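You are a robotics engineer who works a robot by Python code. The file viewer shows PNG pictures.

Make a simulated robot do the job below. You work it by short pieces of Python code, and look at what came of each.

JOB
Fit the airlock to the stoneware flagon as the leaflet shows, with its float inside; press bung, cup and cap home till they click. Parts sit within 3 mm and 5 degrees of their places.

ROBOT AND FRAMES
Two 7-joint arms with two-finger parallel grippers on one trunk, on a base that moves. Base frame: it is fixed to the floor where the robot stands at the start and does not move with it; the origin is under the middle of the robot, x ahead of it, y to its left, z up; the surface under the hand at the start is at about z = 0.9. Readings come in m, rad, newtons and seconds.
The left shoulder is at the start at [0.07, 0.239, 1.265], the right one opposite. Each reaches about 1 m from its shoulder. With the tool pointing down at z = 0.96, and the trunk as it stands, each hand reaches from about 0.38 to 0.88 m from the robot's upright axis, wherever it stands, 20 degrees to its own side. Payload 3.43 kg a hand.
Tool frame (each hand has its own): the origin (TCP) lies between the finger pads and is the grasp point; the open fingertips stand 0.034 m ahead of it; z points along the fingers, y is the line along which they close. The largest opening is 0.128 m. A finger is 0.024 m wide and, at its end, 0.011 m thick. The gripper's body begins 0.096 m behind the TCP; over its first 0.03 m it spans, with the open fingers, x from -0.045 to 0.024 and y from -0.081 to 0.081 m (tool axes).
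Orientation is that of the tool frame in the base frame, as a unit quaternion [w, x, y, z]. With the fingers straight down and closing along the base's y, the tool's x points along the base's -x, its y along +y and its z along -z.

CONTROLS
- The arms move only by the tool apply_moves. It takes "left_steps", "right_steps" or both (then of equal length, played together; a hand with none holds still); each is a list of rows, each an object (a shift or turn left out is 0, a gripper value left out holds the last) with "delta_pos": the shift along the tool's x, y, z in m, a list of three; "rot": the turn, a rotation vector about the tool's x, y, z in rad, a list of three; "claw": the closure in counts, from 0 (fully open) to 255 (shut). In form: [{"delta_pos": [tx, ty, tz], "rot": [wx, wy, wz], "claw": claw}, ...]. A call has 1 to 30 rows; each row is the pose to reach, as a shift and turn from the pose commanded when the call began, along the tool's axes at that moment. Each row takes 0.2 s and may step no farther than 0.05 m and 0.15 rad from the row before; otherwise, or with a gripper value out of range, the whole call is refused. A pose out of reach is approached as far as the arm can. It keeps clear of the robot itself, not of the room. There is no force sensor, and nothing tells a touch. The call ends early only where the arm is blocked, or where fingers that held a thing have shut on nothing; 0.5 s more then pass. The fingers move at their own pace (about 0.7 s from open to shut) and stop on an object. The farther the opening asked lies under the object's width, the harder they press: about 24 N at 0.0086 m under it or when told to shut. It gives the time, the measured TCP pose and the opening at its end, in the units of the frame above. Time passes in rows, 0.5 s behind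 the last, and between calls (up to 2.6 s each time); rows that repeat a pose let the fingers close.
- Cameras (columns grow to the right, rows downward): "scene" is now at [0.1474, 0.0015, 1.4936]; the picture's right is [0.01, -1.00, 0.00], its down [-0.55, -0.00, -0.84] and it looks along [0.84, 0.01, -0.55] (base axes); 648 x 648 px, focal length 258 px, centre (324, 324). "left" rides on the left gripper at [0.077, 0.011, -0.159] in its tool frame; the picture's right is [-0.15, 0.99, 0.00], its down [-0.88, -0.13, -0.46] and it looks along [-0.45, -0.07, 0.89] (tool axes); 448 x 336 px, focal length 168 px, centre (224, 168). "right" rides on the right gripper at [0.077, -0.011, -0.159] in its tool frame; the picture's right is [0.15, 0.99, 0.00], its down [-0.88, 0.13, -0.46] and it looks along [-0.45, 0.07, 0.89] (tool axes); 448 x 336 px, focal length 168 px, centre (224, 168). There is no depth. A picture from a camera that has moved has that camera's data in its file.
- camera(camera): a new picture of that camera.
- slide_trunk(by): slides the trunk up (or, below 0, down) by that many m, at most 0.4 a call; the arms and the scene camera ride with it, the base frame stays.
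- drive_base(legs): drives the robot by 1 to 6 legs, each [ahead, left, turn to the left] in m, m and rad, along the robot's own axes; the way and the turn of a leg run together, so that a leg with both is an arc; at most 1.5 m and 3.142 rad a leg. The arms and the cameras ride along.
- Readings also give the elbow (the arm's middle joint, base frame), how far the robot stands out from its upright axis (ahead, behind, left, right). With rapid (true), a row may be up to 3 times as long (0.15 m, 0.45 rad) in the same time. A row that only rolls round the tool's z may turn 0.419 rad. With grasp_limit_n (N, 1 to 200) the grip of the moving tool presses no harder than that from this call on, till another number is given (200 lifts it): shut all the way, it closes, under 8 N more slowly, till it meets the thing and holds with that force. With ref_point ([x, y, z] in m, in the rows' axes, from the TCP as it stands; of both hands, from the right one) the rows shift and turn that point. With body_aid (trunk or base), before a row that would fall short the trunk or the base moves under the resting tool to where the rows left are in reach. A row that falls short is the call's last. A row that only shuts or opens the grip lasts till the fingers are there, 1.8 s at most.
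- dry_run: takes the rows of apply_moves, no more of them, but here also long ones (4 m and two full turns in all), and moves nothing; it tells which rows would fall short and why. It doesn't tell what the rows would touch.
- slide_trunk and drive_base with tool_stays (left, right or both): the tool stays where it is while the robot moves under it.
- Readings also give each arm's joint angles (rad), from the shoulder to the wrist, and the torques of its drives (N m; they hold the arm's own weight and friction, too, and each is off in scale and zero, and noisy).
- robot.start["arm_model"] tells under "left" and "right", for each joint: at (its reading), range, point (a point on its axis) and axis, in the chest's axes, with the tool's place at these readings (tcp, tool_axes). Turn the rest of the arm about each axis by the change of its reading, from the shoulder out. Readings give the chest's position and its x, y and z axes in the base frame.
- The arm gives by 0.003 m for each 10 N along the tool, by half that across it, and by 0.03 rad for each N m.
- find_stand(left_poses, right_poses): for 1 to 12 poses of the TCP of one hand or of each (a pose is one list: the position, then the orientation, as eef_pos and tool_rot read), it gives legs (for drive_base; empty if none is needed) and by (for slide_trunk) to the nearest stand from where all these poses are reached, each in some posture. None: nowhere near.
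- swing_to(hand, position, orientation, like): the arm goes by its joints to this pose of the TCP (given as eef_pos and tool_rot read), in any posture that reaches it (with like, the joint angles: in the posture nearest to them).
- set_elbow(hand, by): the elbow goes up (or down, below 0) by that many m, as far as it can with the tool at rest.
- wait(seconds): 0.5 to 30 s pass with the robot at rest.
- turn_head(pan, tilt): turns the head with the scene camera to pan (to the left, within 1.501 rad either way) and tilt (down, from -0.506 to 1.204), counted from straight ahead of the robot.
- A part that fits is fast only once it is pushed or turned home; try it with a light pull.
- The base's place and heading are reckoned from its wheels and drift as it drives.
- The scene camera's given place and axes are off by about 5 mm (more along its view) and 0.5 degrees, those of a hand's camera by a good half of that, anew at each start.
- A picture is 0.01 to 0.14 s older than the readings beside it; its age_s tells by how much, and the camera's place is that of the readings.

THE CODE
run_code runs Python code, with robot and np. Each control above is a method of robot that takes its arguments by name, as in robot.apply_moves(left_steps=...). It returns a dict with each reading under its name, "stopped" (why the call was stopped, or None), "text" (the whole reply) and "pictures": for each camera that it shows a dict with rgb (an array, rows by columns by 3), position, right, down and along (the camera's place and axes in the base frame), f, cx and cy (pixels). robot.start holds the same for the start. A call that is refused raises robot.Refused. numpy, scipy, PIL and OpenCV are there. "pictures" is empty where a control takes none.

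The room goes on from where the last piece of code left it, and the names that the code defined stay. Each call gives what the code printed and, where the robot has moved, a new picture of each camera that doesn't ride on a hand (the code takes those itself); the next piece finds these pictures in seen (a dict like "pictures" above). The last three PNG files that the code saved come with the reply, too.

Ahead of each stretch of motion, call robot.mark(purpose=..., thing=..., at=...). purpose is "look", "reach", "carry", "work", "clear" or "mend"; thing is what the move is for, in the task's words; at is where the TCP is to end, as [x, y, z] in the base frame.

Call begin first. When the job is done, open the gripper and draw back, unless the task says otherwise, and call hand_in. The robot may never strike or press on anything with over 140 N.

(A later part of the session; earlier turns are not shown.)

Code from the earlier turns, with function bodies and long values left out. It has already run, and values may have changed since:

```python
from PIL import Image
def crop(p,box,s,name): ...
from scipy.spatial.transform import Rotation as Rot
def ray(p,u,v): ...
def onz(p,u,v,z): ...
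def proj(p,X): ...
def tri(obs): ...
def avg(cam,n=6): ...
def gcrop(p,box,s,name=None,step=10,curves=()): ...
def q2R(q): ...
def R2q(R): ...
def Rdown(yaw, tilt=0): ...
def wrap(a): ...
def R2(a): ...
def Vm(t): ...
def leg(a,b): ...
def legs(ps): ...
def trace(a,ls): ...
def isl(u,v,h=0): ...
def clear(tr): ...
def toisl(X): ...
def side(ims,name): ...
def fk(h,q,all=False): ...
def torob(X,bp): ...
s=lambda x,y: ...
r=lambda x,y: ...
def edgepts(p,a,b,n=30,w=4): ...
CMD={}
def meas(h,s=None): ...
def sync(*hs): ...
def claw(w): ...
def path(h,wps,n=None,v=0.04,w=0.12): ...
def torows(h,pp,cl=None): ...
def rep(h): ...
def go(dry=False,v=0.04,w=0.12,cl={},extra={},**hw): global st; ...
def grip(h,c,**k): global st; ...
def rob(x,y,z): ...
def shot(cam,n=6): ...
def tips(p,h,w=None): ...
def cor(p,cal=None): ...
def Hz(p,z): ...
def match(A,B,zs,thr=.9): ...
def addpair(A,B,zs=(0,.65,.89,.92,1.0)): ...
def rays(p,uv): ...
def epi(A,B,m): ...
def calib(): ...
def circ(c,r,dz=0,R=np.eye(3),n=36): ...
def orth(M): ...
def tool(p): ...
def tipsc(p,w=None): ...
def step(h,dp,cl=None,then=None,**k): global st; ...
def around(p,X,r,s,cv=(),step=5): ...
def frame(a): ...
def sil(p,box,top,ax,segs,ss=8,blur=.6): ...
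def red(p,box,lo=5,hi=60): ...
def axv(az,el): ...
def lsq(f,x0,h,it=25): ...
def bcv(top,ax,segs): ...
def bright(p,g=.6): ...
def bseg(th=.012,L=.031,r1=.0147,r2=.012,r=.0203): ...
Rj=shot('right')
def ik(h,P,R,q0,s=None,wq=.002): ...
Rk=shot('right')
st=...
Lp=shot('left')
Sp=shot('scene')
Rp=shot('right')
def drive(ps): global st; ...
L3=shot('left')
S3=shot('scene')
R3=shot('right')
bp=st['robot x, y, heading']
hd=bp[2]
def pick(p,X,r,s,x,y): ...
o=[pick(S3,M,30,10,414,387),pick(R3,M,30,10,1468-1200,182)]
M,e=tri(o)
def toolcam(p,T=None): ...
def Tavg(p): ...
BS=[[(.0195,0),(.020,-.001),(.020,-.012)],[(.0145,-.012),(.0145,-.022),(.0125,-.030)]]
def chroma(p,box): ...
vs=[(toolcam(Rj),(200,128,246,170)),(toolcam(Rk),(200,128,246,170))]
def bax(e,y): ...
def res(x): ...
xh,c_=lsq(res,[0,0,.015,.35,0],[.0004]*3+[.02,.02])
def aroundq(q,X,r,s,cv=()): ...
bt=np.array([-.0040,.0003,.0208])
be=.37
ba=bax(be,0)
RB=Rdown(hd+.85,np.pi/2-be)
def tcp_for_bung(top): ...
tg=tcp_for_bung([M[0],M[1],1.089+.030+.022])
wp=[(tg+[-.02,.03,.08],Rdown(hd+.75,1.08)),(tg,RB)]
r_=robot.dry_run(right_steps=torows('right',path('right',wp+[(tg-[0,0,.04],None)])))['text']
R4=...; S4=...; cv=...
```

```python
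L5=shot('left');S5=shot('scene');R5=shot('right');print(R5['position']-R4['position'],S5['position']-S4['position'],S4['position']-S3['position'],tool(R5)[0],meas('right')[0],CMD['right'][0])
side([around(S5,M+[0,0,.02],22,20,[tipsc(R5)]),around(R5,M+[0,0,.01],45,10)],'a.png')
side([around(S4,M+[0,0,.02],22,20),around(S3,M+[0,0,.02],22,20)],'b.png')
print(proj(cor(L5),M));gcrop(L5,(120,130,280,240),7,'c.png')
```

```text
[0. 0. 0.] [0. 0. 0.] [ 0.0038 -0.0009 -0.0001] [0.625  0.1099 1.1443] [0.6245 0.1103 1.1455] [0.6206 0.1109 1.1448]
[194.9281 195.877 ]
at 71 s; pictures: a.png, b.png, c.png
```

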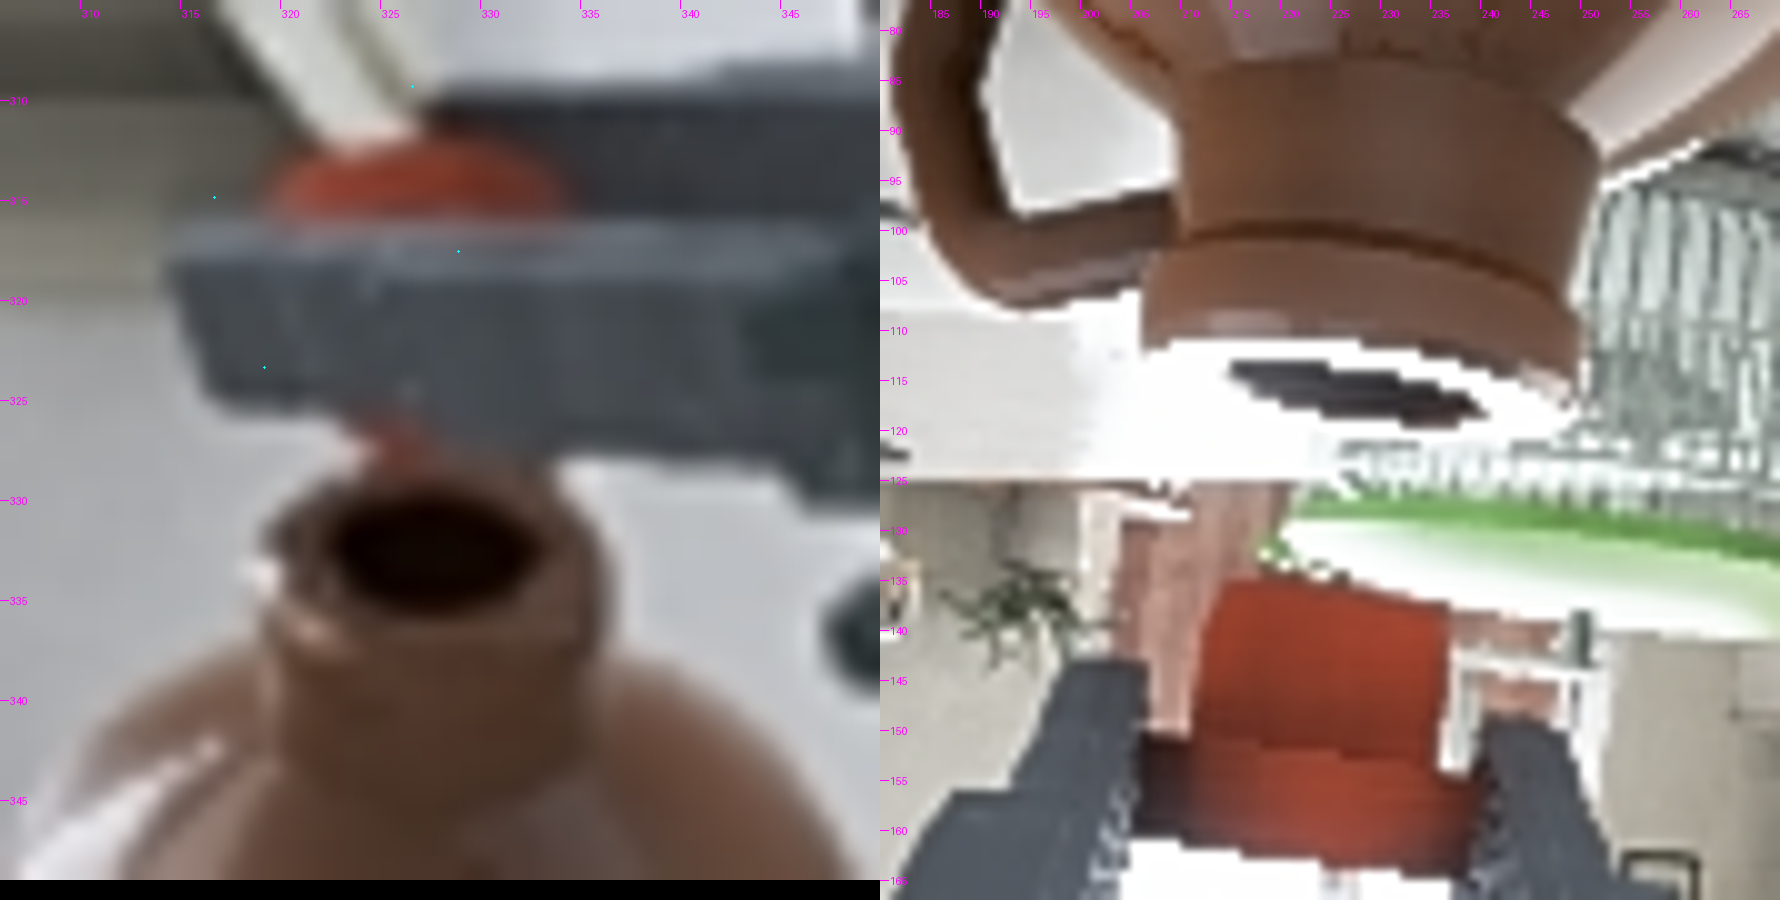

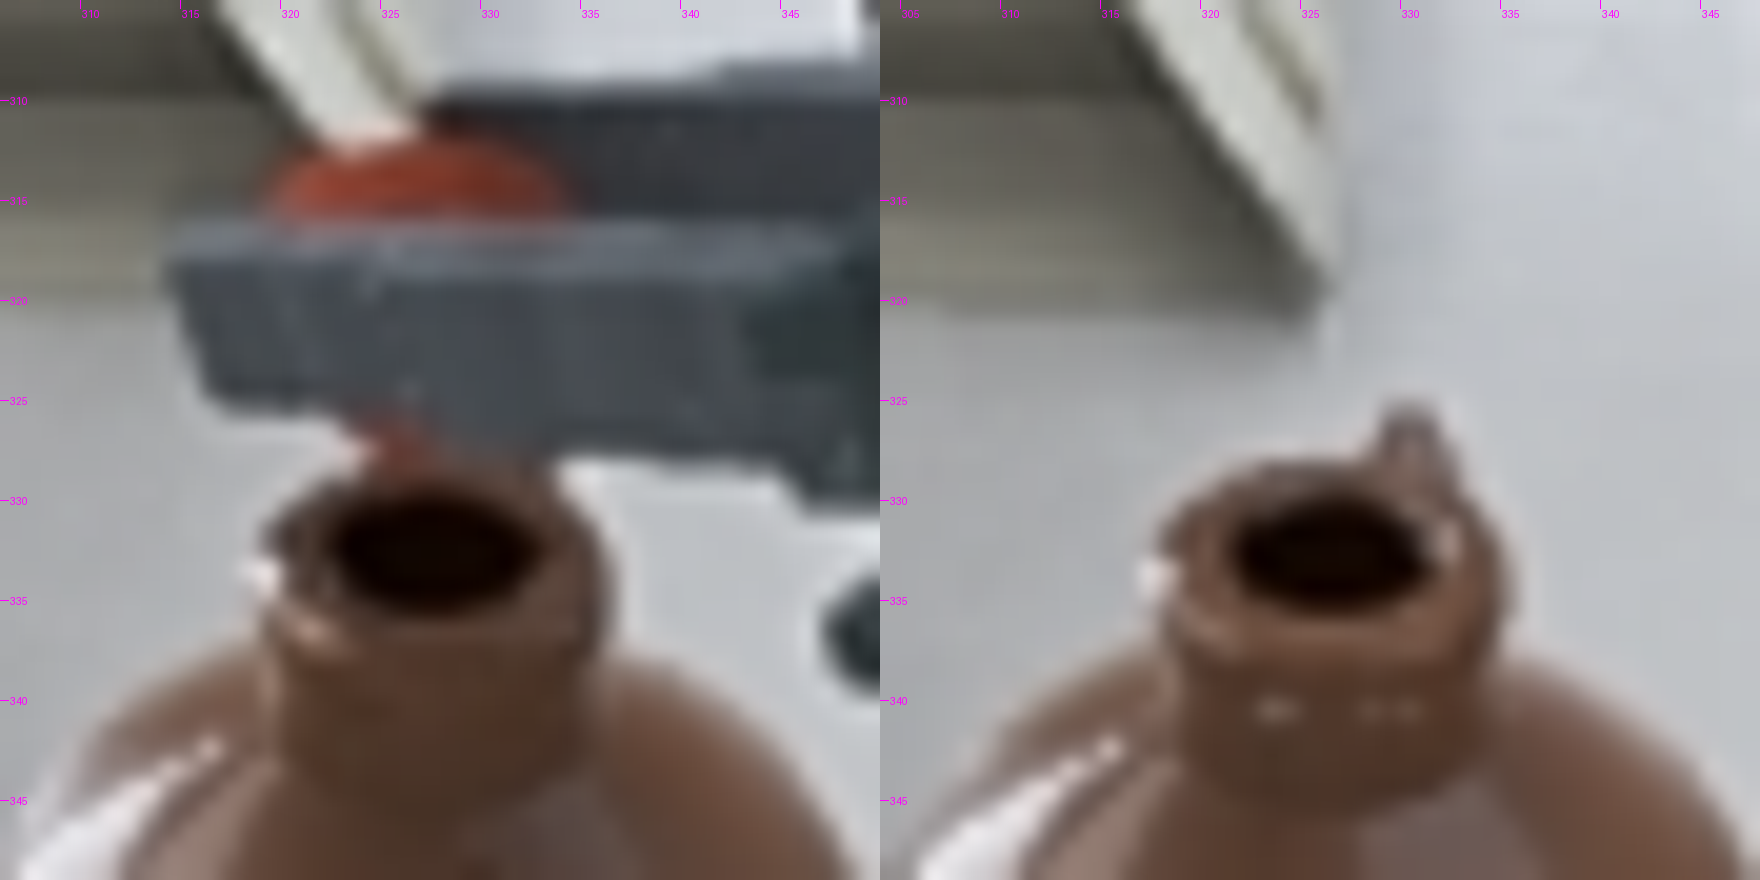

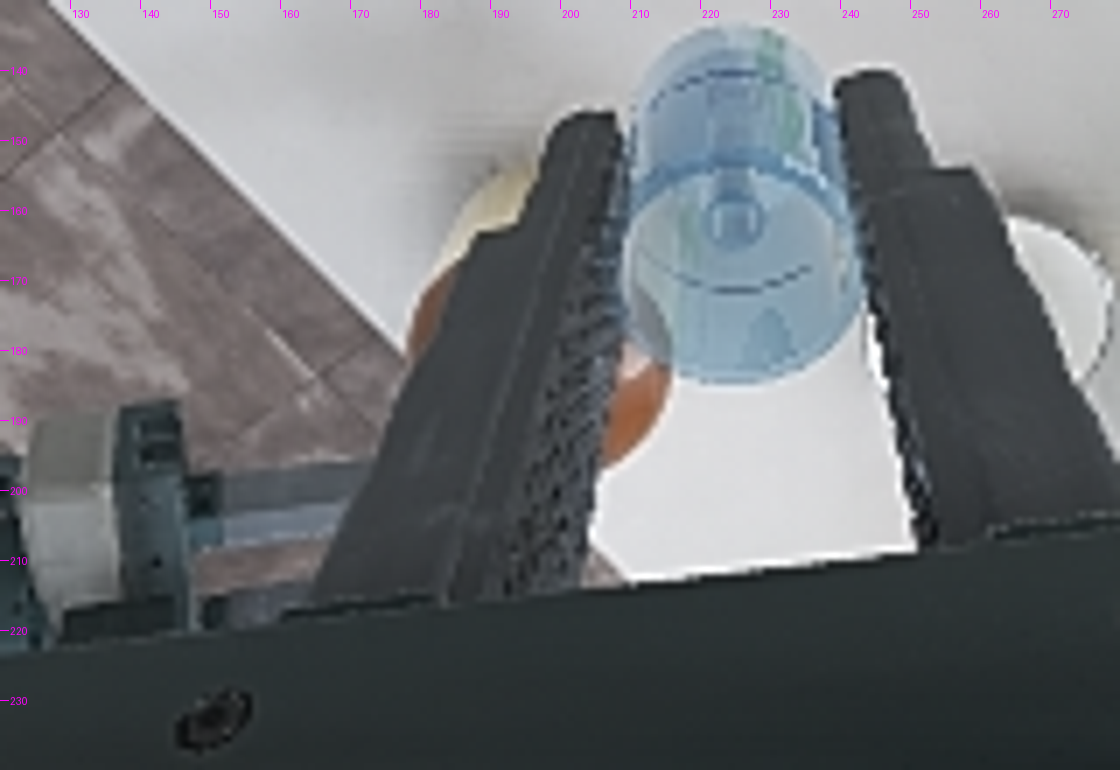

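```python
def vx(obs):
    A=[];b=[]
    for p,u,v in obs:
        p=cor(p);d=ray(p,u,v);n=np.array([-d[1],d[0]]);n/=np.linalg.norm(n);A.append(n);b.append(n@p['position'][:2])
    return np.linalg.lstsq(np.array(A),np.array(b),rcond=None)[0]
def zat(p,u,v,xy):
    p=cor(p);d=ray(p,u,v);t=(np.array(xy[:2])-p['position'][:2])@d[:2]/(d[:2]@d[:2]);return p['position'][2]+t*d[2]
m=vx([(S5,327.75,333),(R5,227.8,116.2)]);b=vx([(S5,326.85,315.5),(R5,225.1,136.9)])
P,R=Tavg(R5);bm=(P+R@(bt-.03*ba))
zm=zat(R5,227.8,116.2,m);zb=zat(R5,225.1,136.9,b);print(m,b,bm,zm,zb,R@ba)
d=m-(b*.8+bm[:2]*.2);print(d)
gap=zb-zm
step('right',[np.r_[d*.6,-.005],np.r_[d,-gap+.008],np.r_[d,-gap+.001],np.r_[d,-gap-.003]])
S6=shot('scene');R6=shot('right');M=np.r_[m,zm]
side([around(S6,M+[0,0,.01],22,20),around(R6,M,38,12)],'a.png')
```

```text
[0.6336 0.0975] [0.6361 0.0949] [0.638  0.0937 1.1112] 1.0887577923750844 1.1112383169549034 [-0.0038  0.0049  1.    ]
[-0.0029  0.0029]
right t 72.5 pos [0.6216 0.1145 1.121 ] err mm [3.9 0.7 1.7] rot err deg [-0.29 -0.21  0.06] w 0.0389 q [1.508, 0.7, -1.646, 1.911, -2.546, 0.445, -2.168] tq [24.48, 0.48, 11.35, 1.58, -0.59, -0.69, 0.0] chest z 1.2649 stopped None
at 72 s; pictures: scene, a.png
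```

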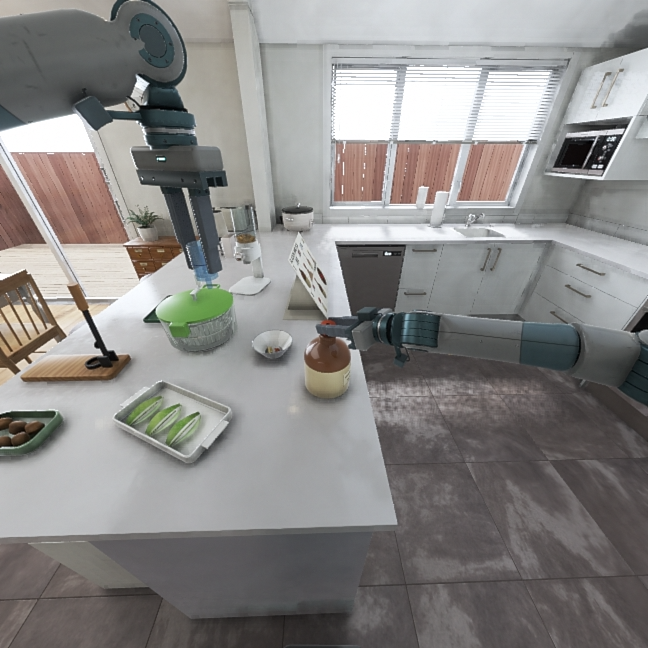

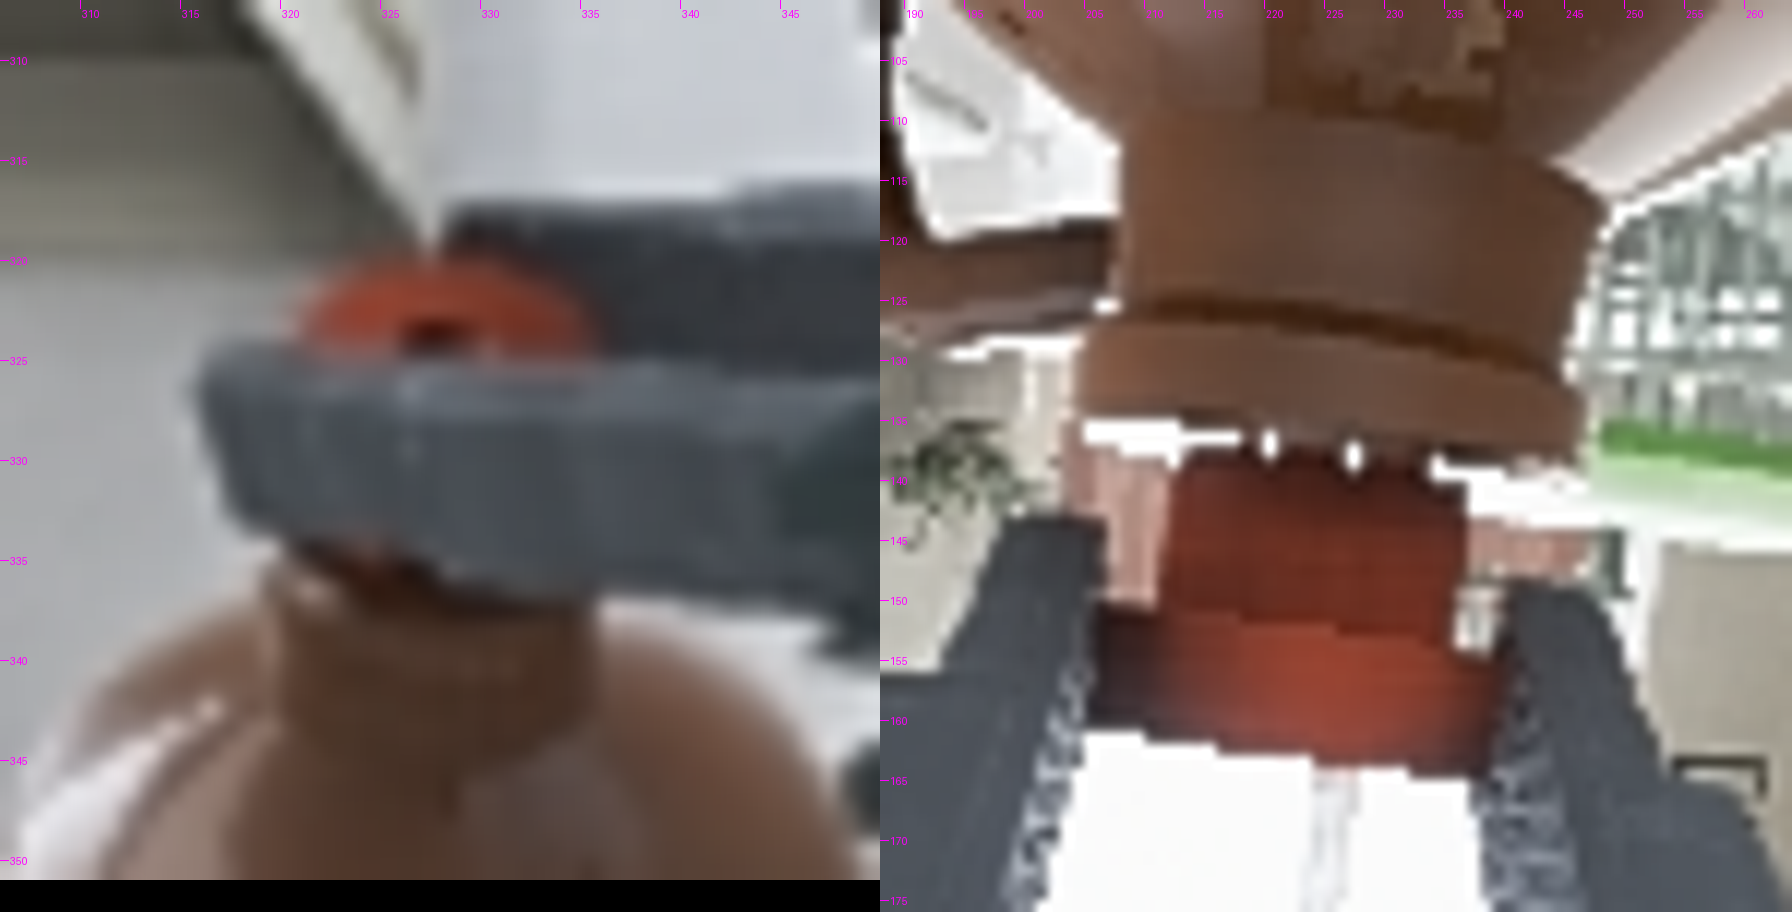

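```python
fw=axv(hd+.85,0)
step('right',[fw*.0005+[0,0,-.004],fw*.0006+[0,0,-.0095]])
S7=shot('scene');R7=shot('right')
side([around(S7,M+[0,0,.01],22,20),around(R7,M,38,12)],'a.png')
```

```text
right t 73.2 pos [0.6224 0.1124 1.1123] err mm [ 4.3 -0.9  2.5] rot err deg [-0.41 -0.36  0.35] w 0.0389 q [1.482, 0.696, -1.634, 1.906, -2.573, 0.445, -2.166] tq [22.36, 0.23, 8.41, 2.53, -0.13, -0.37, -0.09] chest z 1.2649 stopped None
at 73 s; pictures: scene, a.png
```

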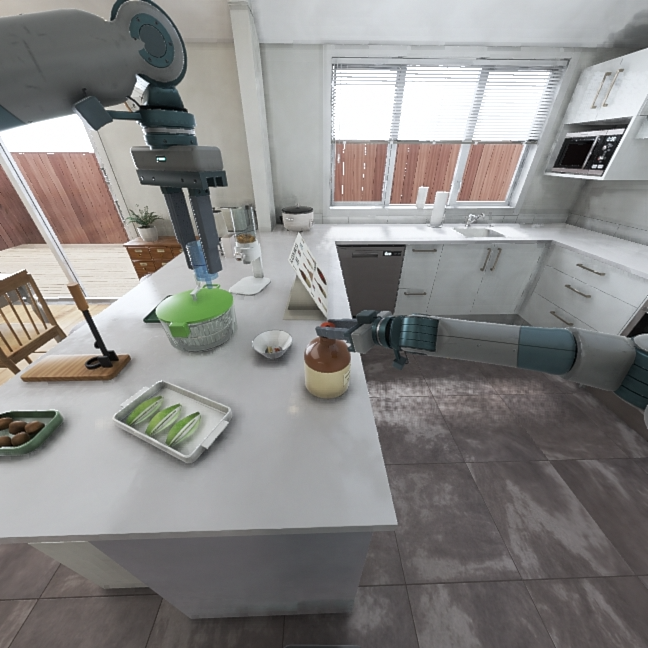

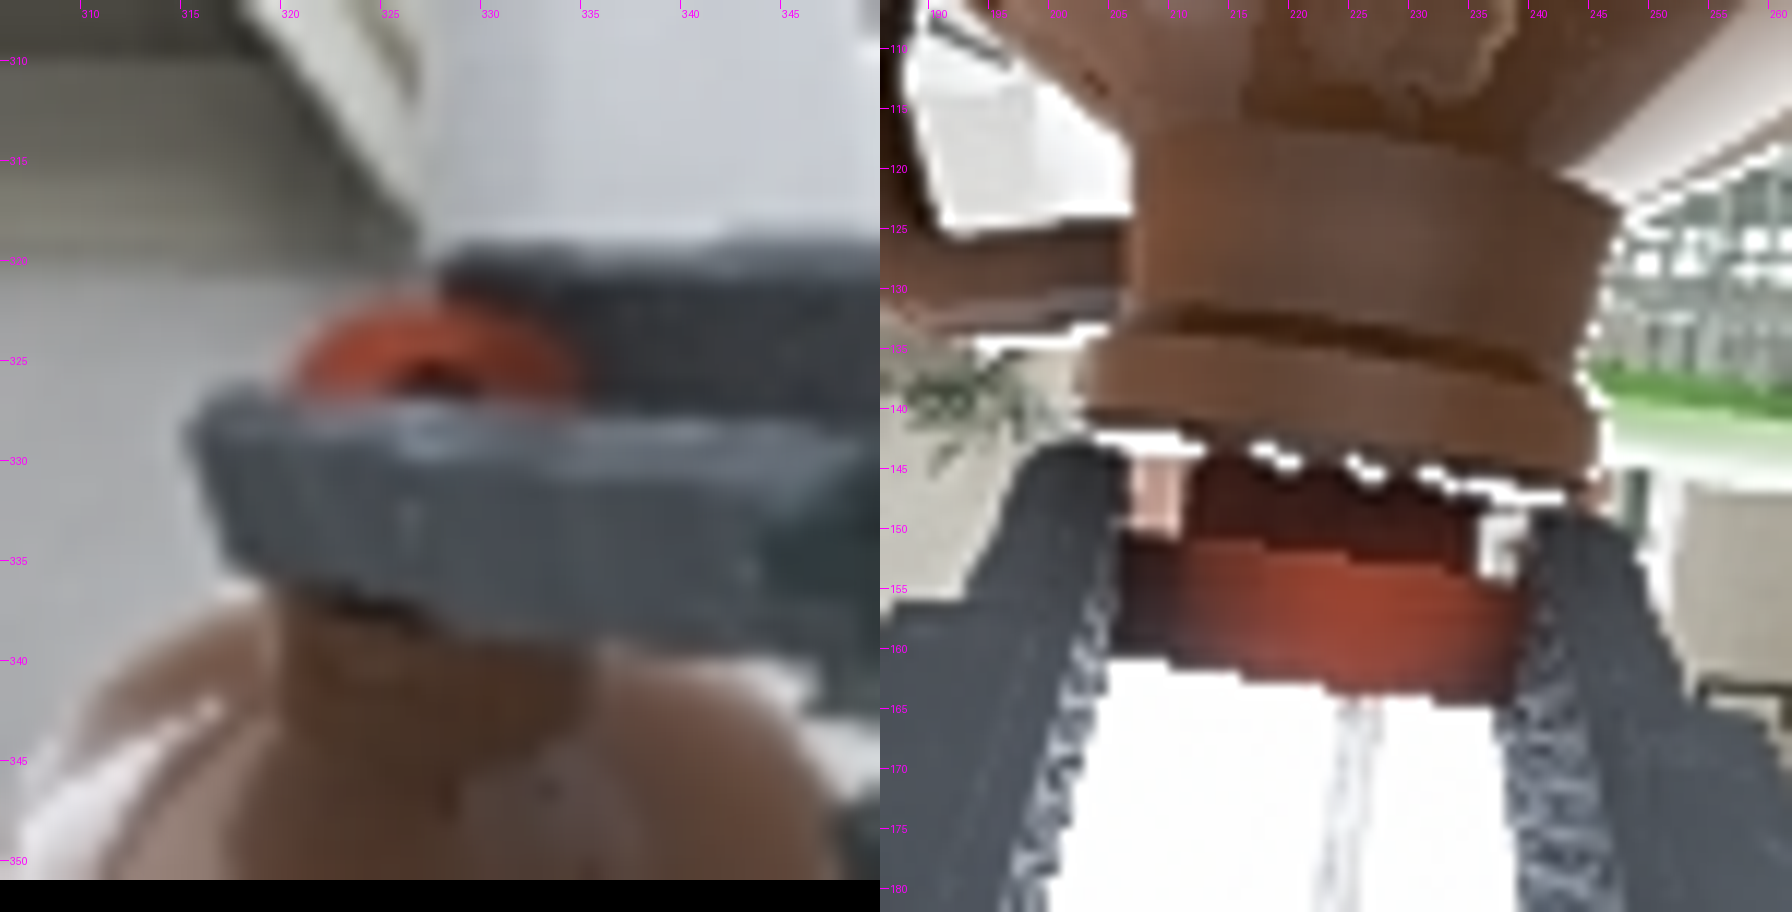

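```python
robot.mark(purpose='clear',thing='bung',at=(M+[0,0,.08]).tolist())
grip('right',claw(.056))
S8=shot('scene');R8=shot('right')
side([around(S8,M+[0,0,.01],22,20),around(R8,M,38,12)],'a.png')
```

```text
right t 73.8 pos [0.6226 0.1141 1.1113] err mm [4.5 0.8 1.5] rot err deg [ 0.05 -0.09  0.08] w 0.0559 q [1.491, 0.696, -1.644, 1.906, -2.559, 0.449, -2.169] tq [24.73, -0.76, 10.15, 1.5, -0.41, -0.85, -0.08] chest z 1.2648 stopped None
at 74 s; pictures: scene, a.png
```

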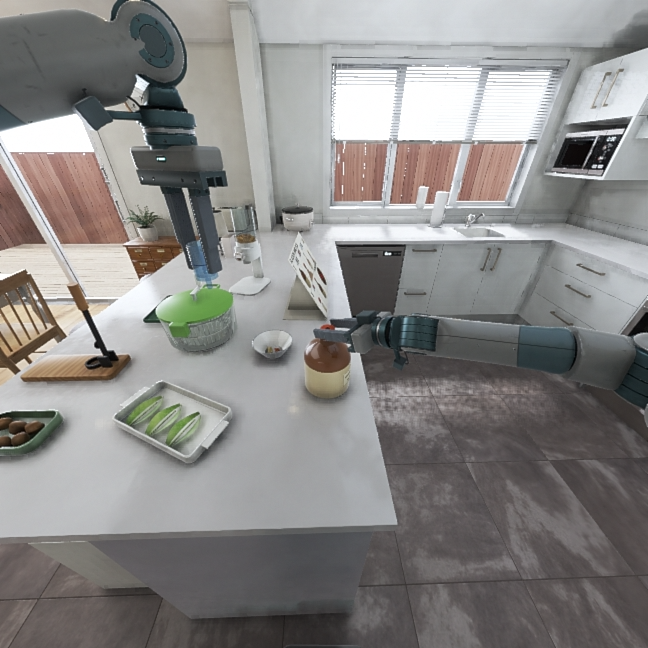

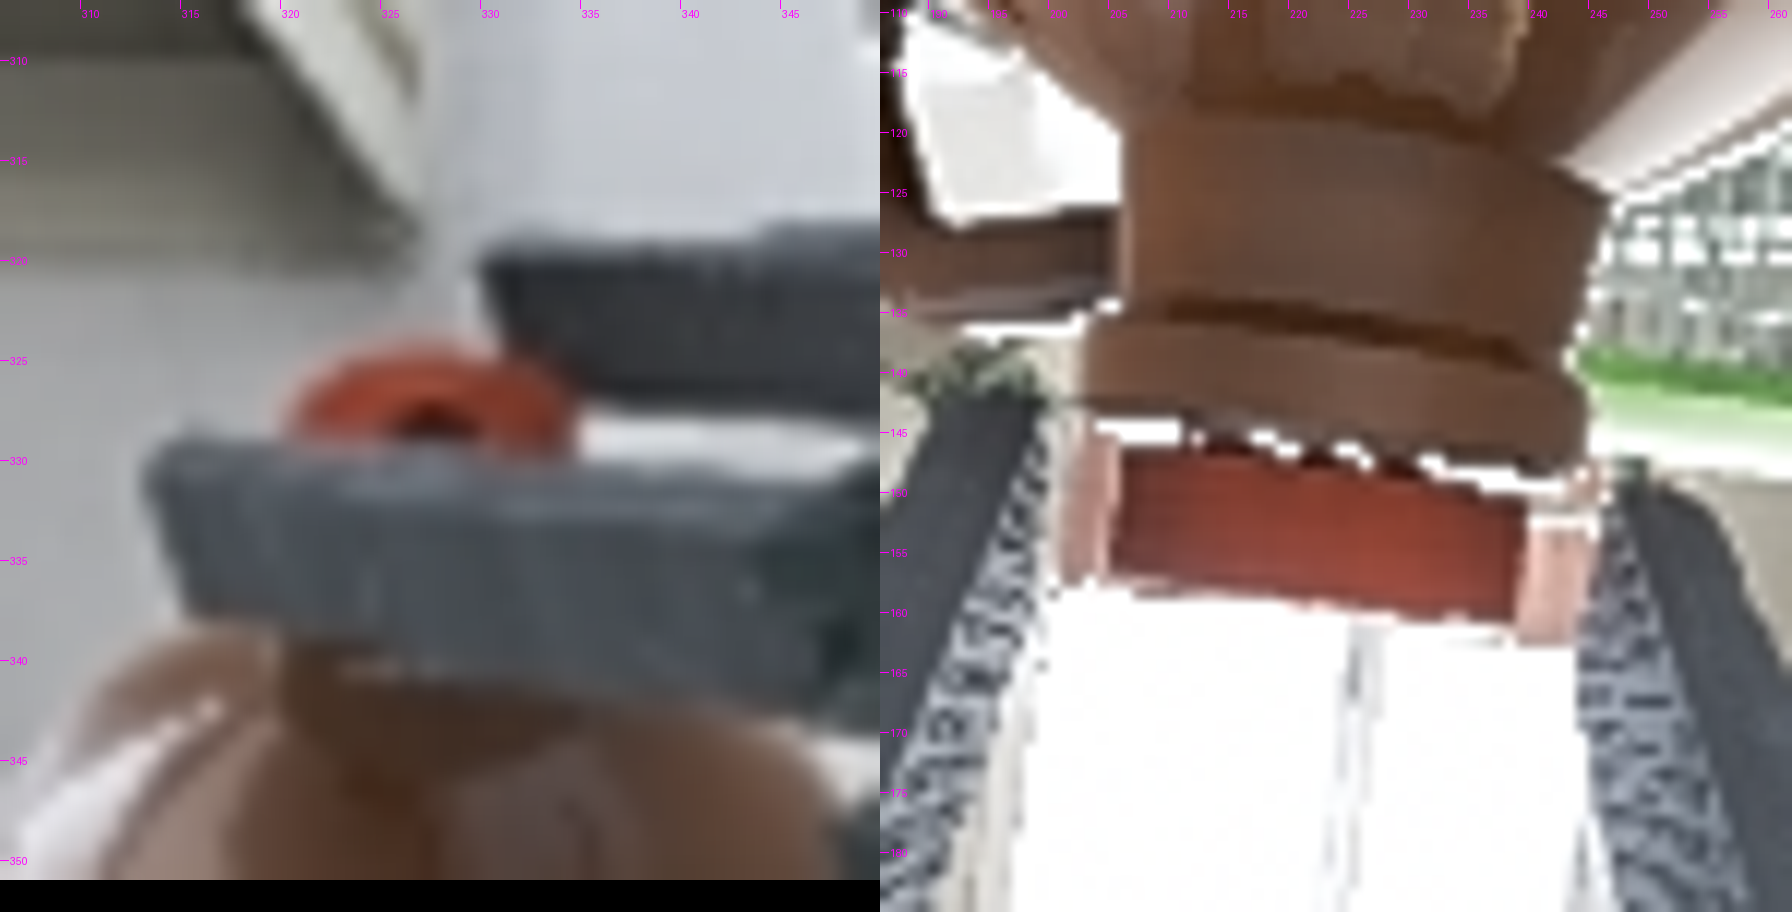

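```python
zt=zat(R8,222.2,159.3,M);zl=zat(R8,223.6,147.2,M);print(zt,zl)
offR=Tavg(R8)[0]-CMD['right'][0];print(offR)
CMD['right']=(CMD['right'][0]+[.003,.0003,.001],CMD['right'][1])
RP=Rdown(hd+.15);tg=np.r_[M[:2],zt+.034+.012]
p0=CMD['right'][0]
pp=path('right',[(p0+[0,0,.035],Rdown(hd+.75,1.05)),(np.r_[M[:2],zt+.065],Rdown(hd+.4,.45)),(tg,RP)],w=.13)
rows=torows('right',pp)
for r_ in rows[5:]: r_['claw']=claw(.014)
t_=robot.dry_run(right_steps=rows)['text'];print(len(rows),t_)
if 'every row' in t_:
    robot.mark(purpose='reach',thing='bung',at=tg.tolist())
    st=robot.apply_moves(right_steps=rows);CMD['right']=pp[-1];rep('right')
    S9=shot('scene');R9=shot('right');Bt=np.r_[M[:2],zt];cv=[circ(Bt,.02),circ(Bt,.0058),tipsc(R9)]
    side([around(S9,M+[0,0,.02],22,20,cv),around(R9,Bt,32,14,cv)],'a.png')
```

```text
1.1034734193276965 1.0894913852058266
[0.0045 0.0001 0.0013]
13 every row is in reach
right t 77.7 pos [0.6337 0.0968 1.1511] err mm [ 0.1 -0.7  1.6] rot err deg [-0.25 -0.24 -0.08] w 0.0144 q [1.869, 0.093, -1.817, 1.007, -1.208, 1.546, -2.414] tq [29.3, 0.59, 7.45, -2.12, -0.16, -0.05, -0.07] chest z 1.2655 stopped None
at 78 s; pictures: scene, a.png
```

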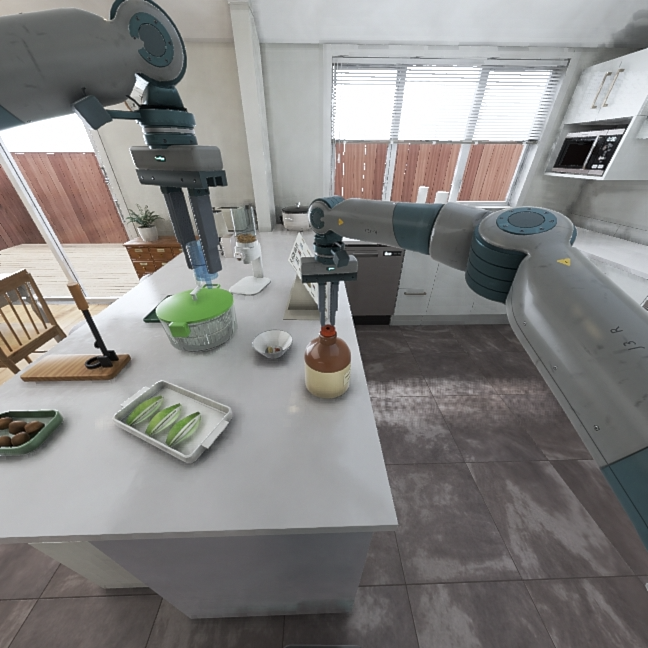

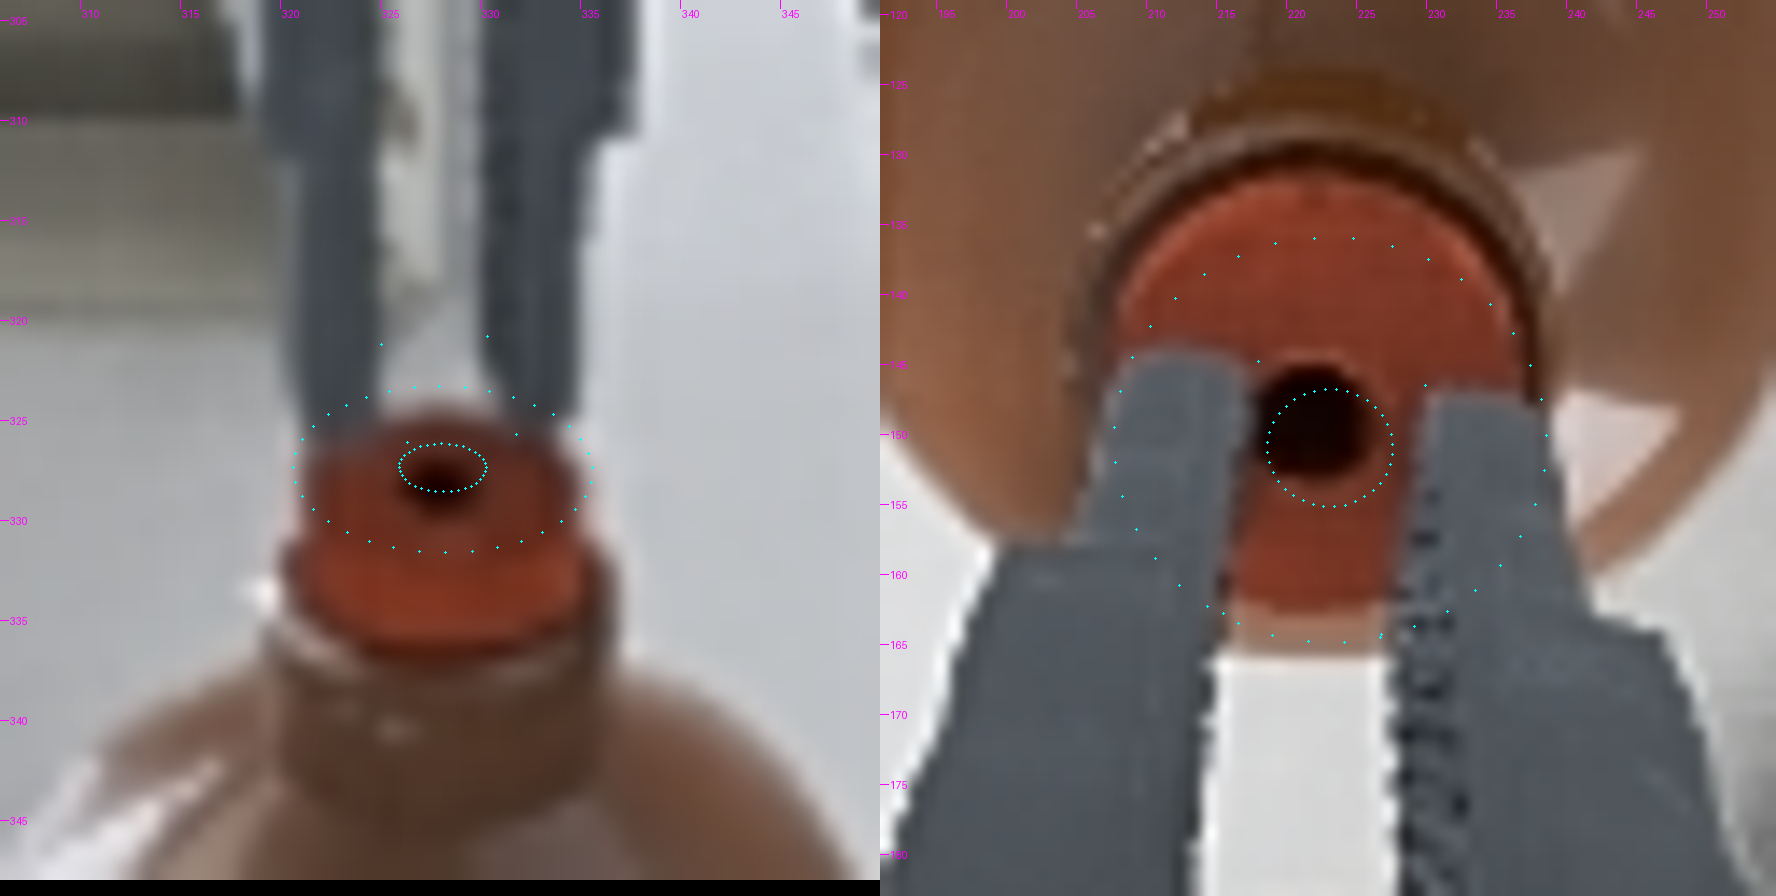

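```python
X,e=tri([(cor(R9),221.8,149.1),(cor(S9),327.9,328.45),(cor(R8),222.2,159.3)]);print(X,e)
X2=onz(cor(R9),221.8,149.1,1.1028);print(X2,tool(R9)[0])
def jac(h,q):
    P,R=fk(h,q);J=np.zeros((6,7))
    for i in range(7):
        q2=np.array(q,float);q2[i]+=1e-4;P2,R2_=fk(h,q2);J[:,i]=np.r_[P2-P,Rot.from_matrix(orth(R2_@R.T)).as_rotvec()]/1e-4
    return J
def force(h,s0,s=None):
    s=s or st;J=jac(h,s[h+'_joint angles'])[:3];dt=np.array(s[h+'_joint torques'])-s0[h+'_joint torques'];w=1/np.array([.5,.6,.4,.4,.1,.1,.06])
    F_=np.linalg.lstsq(J.T*w[:,None],-dt*w,rcond=None)[0];return (np.array(s['chest axes']).T@F_).round(1)
d=X2[:2]-tool(R9)[0][:2];gap=Tavg(R9)[0][2]-.034-1.1028;s0=st;print(d,gap)
robot.mark(purpose='work',thing='bung',at=[X2[0],X2[1],1.136])
step('right',[np.r_[d*.7,-gap*.4],np.r_[d,-gap*.85],np.r_[d,-gap-.003],np.r_[d,-gap-.008],np.r_[d,-gap-.012]])
print(force('right',s0))
S10=shot('scene');R10=shot('right');print(Tavg(R10)[0])
side([around(S10,M+[0,0,.02],22,20),around(R10,Bt,32,14)],'a.png')
```

```text
[0.6329 0.0996 1.1025] [array([1.0152, 0.1618]), array([ 0.6206, -0.369 ]), array([ 0.525 , -0.7191])]
[0.6316 0.0998 1.1028] [0.6328 0.0974 1.1499]
[-0.0012  0.0024] 0.013678537943111024
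right t 78.9 pos [0.6332 0.0992 1.1354] err mm [ 0.8 -0.7 11.6] rot err deg [-0.49 -0.15 -0.08] w 0.0144 q [1.85, 0.099, -1.82, 1.026, -1.225, 1.524, -2.403] tq [14.71, -1.7, 0.74, 0.87, 0.08, -0.12, -0.04] chest z 1.2664 stopped None
[-0.9 -0.2 22.8]
[0.6324 0.0986 1.1354]
at 79 s; pictures: scene, a.png
```

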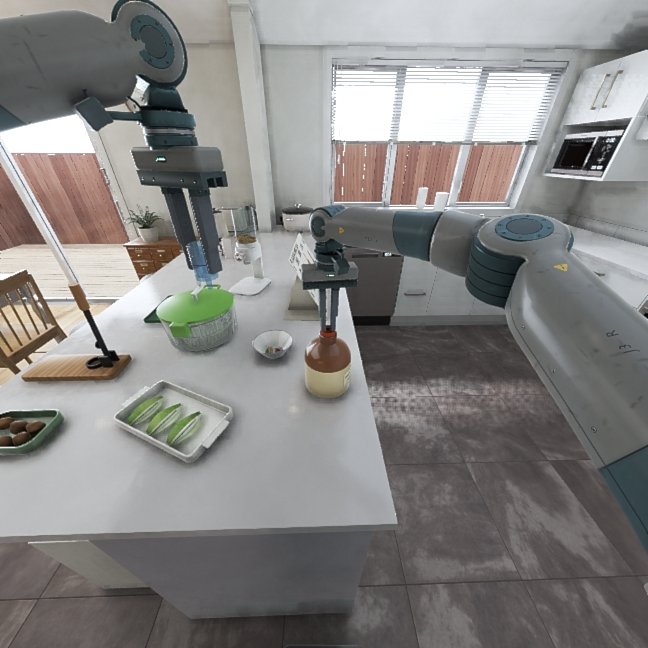

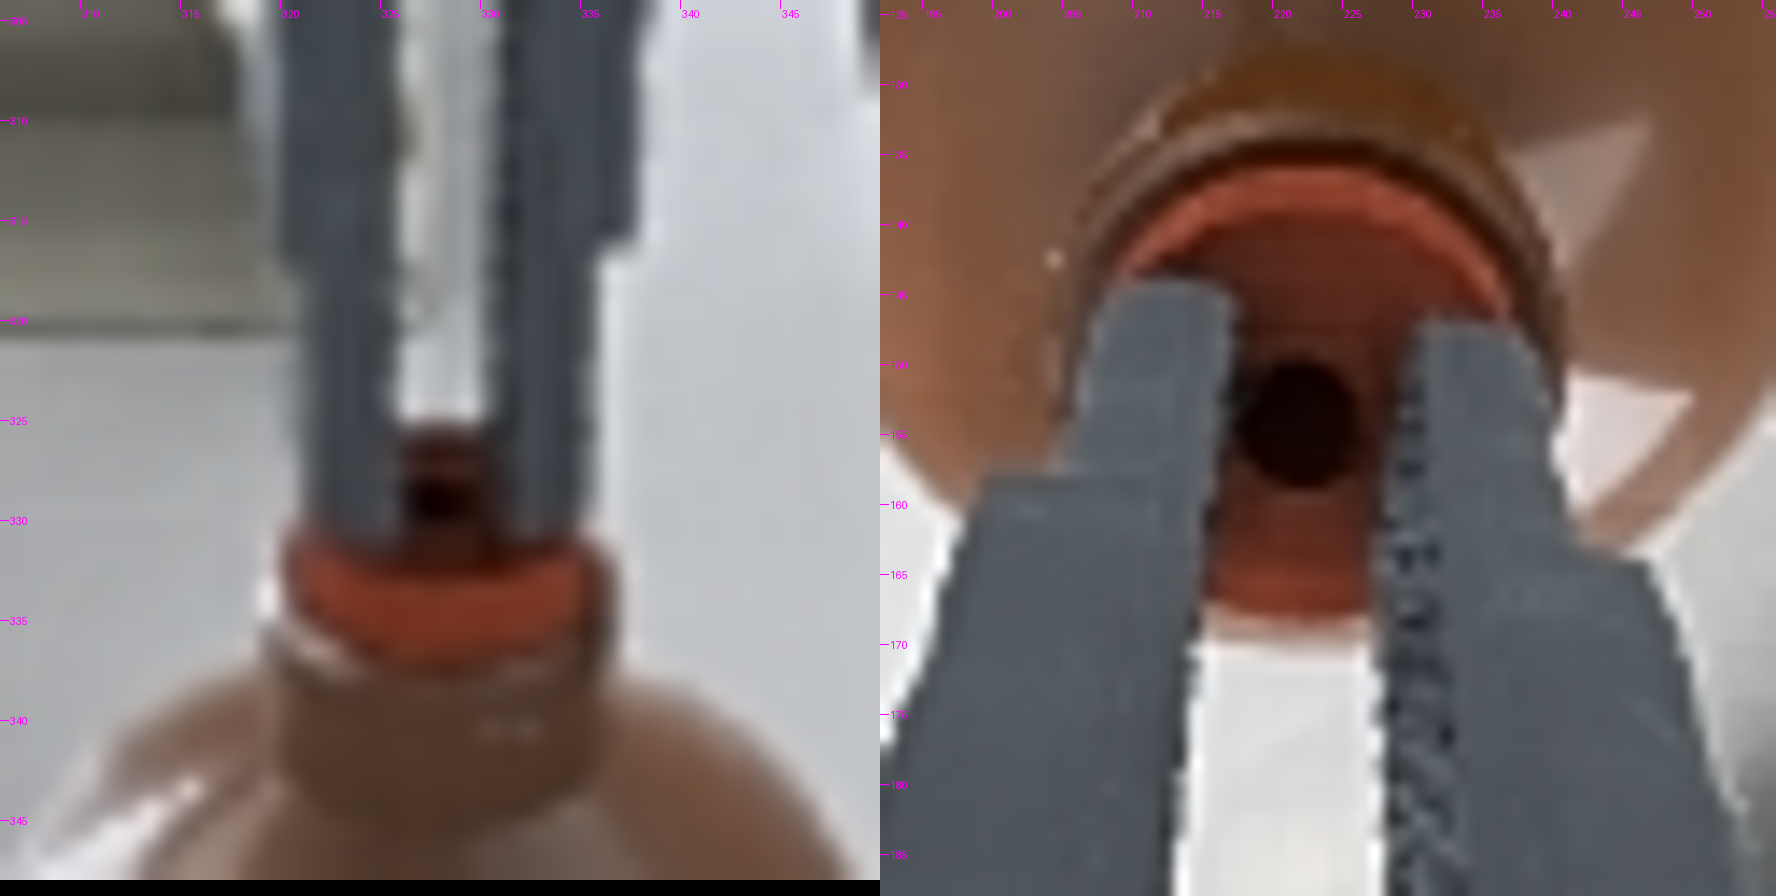

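```python
step('right',[[0,0,-.004],[0,0,-.007]]);print(force('right',s0))
zc=CMD['right'][0][2];up=1.1354-.001+.005-zc
pp=[(CMD['right'][0]+[0,0,z],CMD['right'][1]) for z in (up*.5,up)]
rows=torows('right',pp);rows.append(dict(rows[-1],claw=claw(.052)))
pp=[(CMD['right'][0]+[0,0,z],CMD['right'][1]) for z in (up-.002,up-.009,up-.0145)];rows+=torows('right',pp);rows.append(dict(rows[-1],claw=255))
st=robot.apply_moves(right_steps=rows);CMD['right']=pp[-1];rep('right');s1=st
S11=shot('scene');R11=shot('right');print(force('right',s0))
if st['right_gripper_width']>.036:
    step('right',[[0,0,.002],[0,0,.0035]]);print(force('right',s1),force('right',s0))
S12=shot('scene');R12=shot('right');print(Tavg(R11)[0],Tavg(R12)[0])
side([around(S11,M+[0,0,.02],22,18),around(S12,M+[0,0,.02],22,18)],'a.png');side([gcrop(R11,(185,115,260,185),11),gcrop(R12,(185,115,260,185),11)],'b.png')
```

```text
right t 79.6 pos [0.6332 0.0993 1.1354] err mm [ 0.8 -0.6 18.6] rot err deg [-0.65 -0.15 -0.08] w 0.0144 q [1.859, 0.096, -1.845, 1.021, -1.204, 1.511, -2.412] tq [5.74, -2.92, -3.59, 3.84, 0.6, 0.03, 0.0] chest z 1.2661 stopped None
[-1.9 -1.9 36.9]
right t 82.4 pos [0.6322 0.0979 1.1254] err mm [-0.2 -2.   0.5] rot err deg [-0.08  0.08  0.08] w 0.0389 q [1.85, 0.101, -1.845, 1.042, -1.213, 1.504, -2.4] tq [29.8, -0.43, 7.66, -1.27, 0.3, 0.0, -0.04] chest z 1.2649 stopped None
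[-1.3 -1.5 -0.6]
right t 83.0 pos [0.6322 0.0979 1.1254] err mm [-0.2 -2.  -3. ] rot err deg [-0.08  0.08  0.08] w 0.0389 q [1.852, 0.101, -1.845, 1.045, -1.213, 1.504, -2.398] tq [35.94, 0.87, 10.41, -2.75, 0.1, 0.16, 0.02] chest z 1.2648 stopped None
[ 1.  -0.  -9.7] [ -0.3  -1.5 -10.3]
[0.6324 0.0983 1.1249] [0.6324 0.0983 1.125 ]
at 83 s; pictures: scene, a.png, b.png
```

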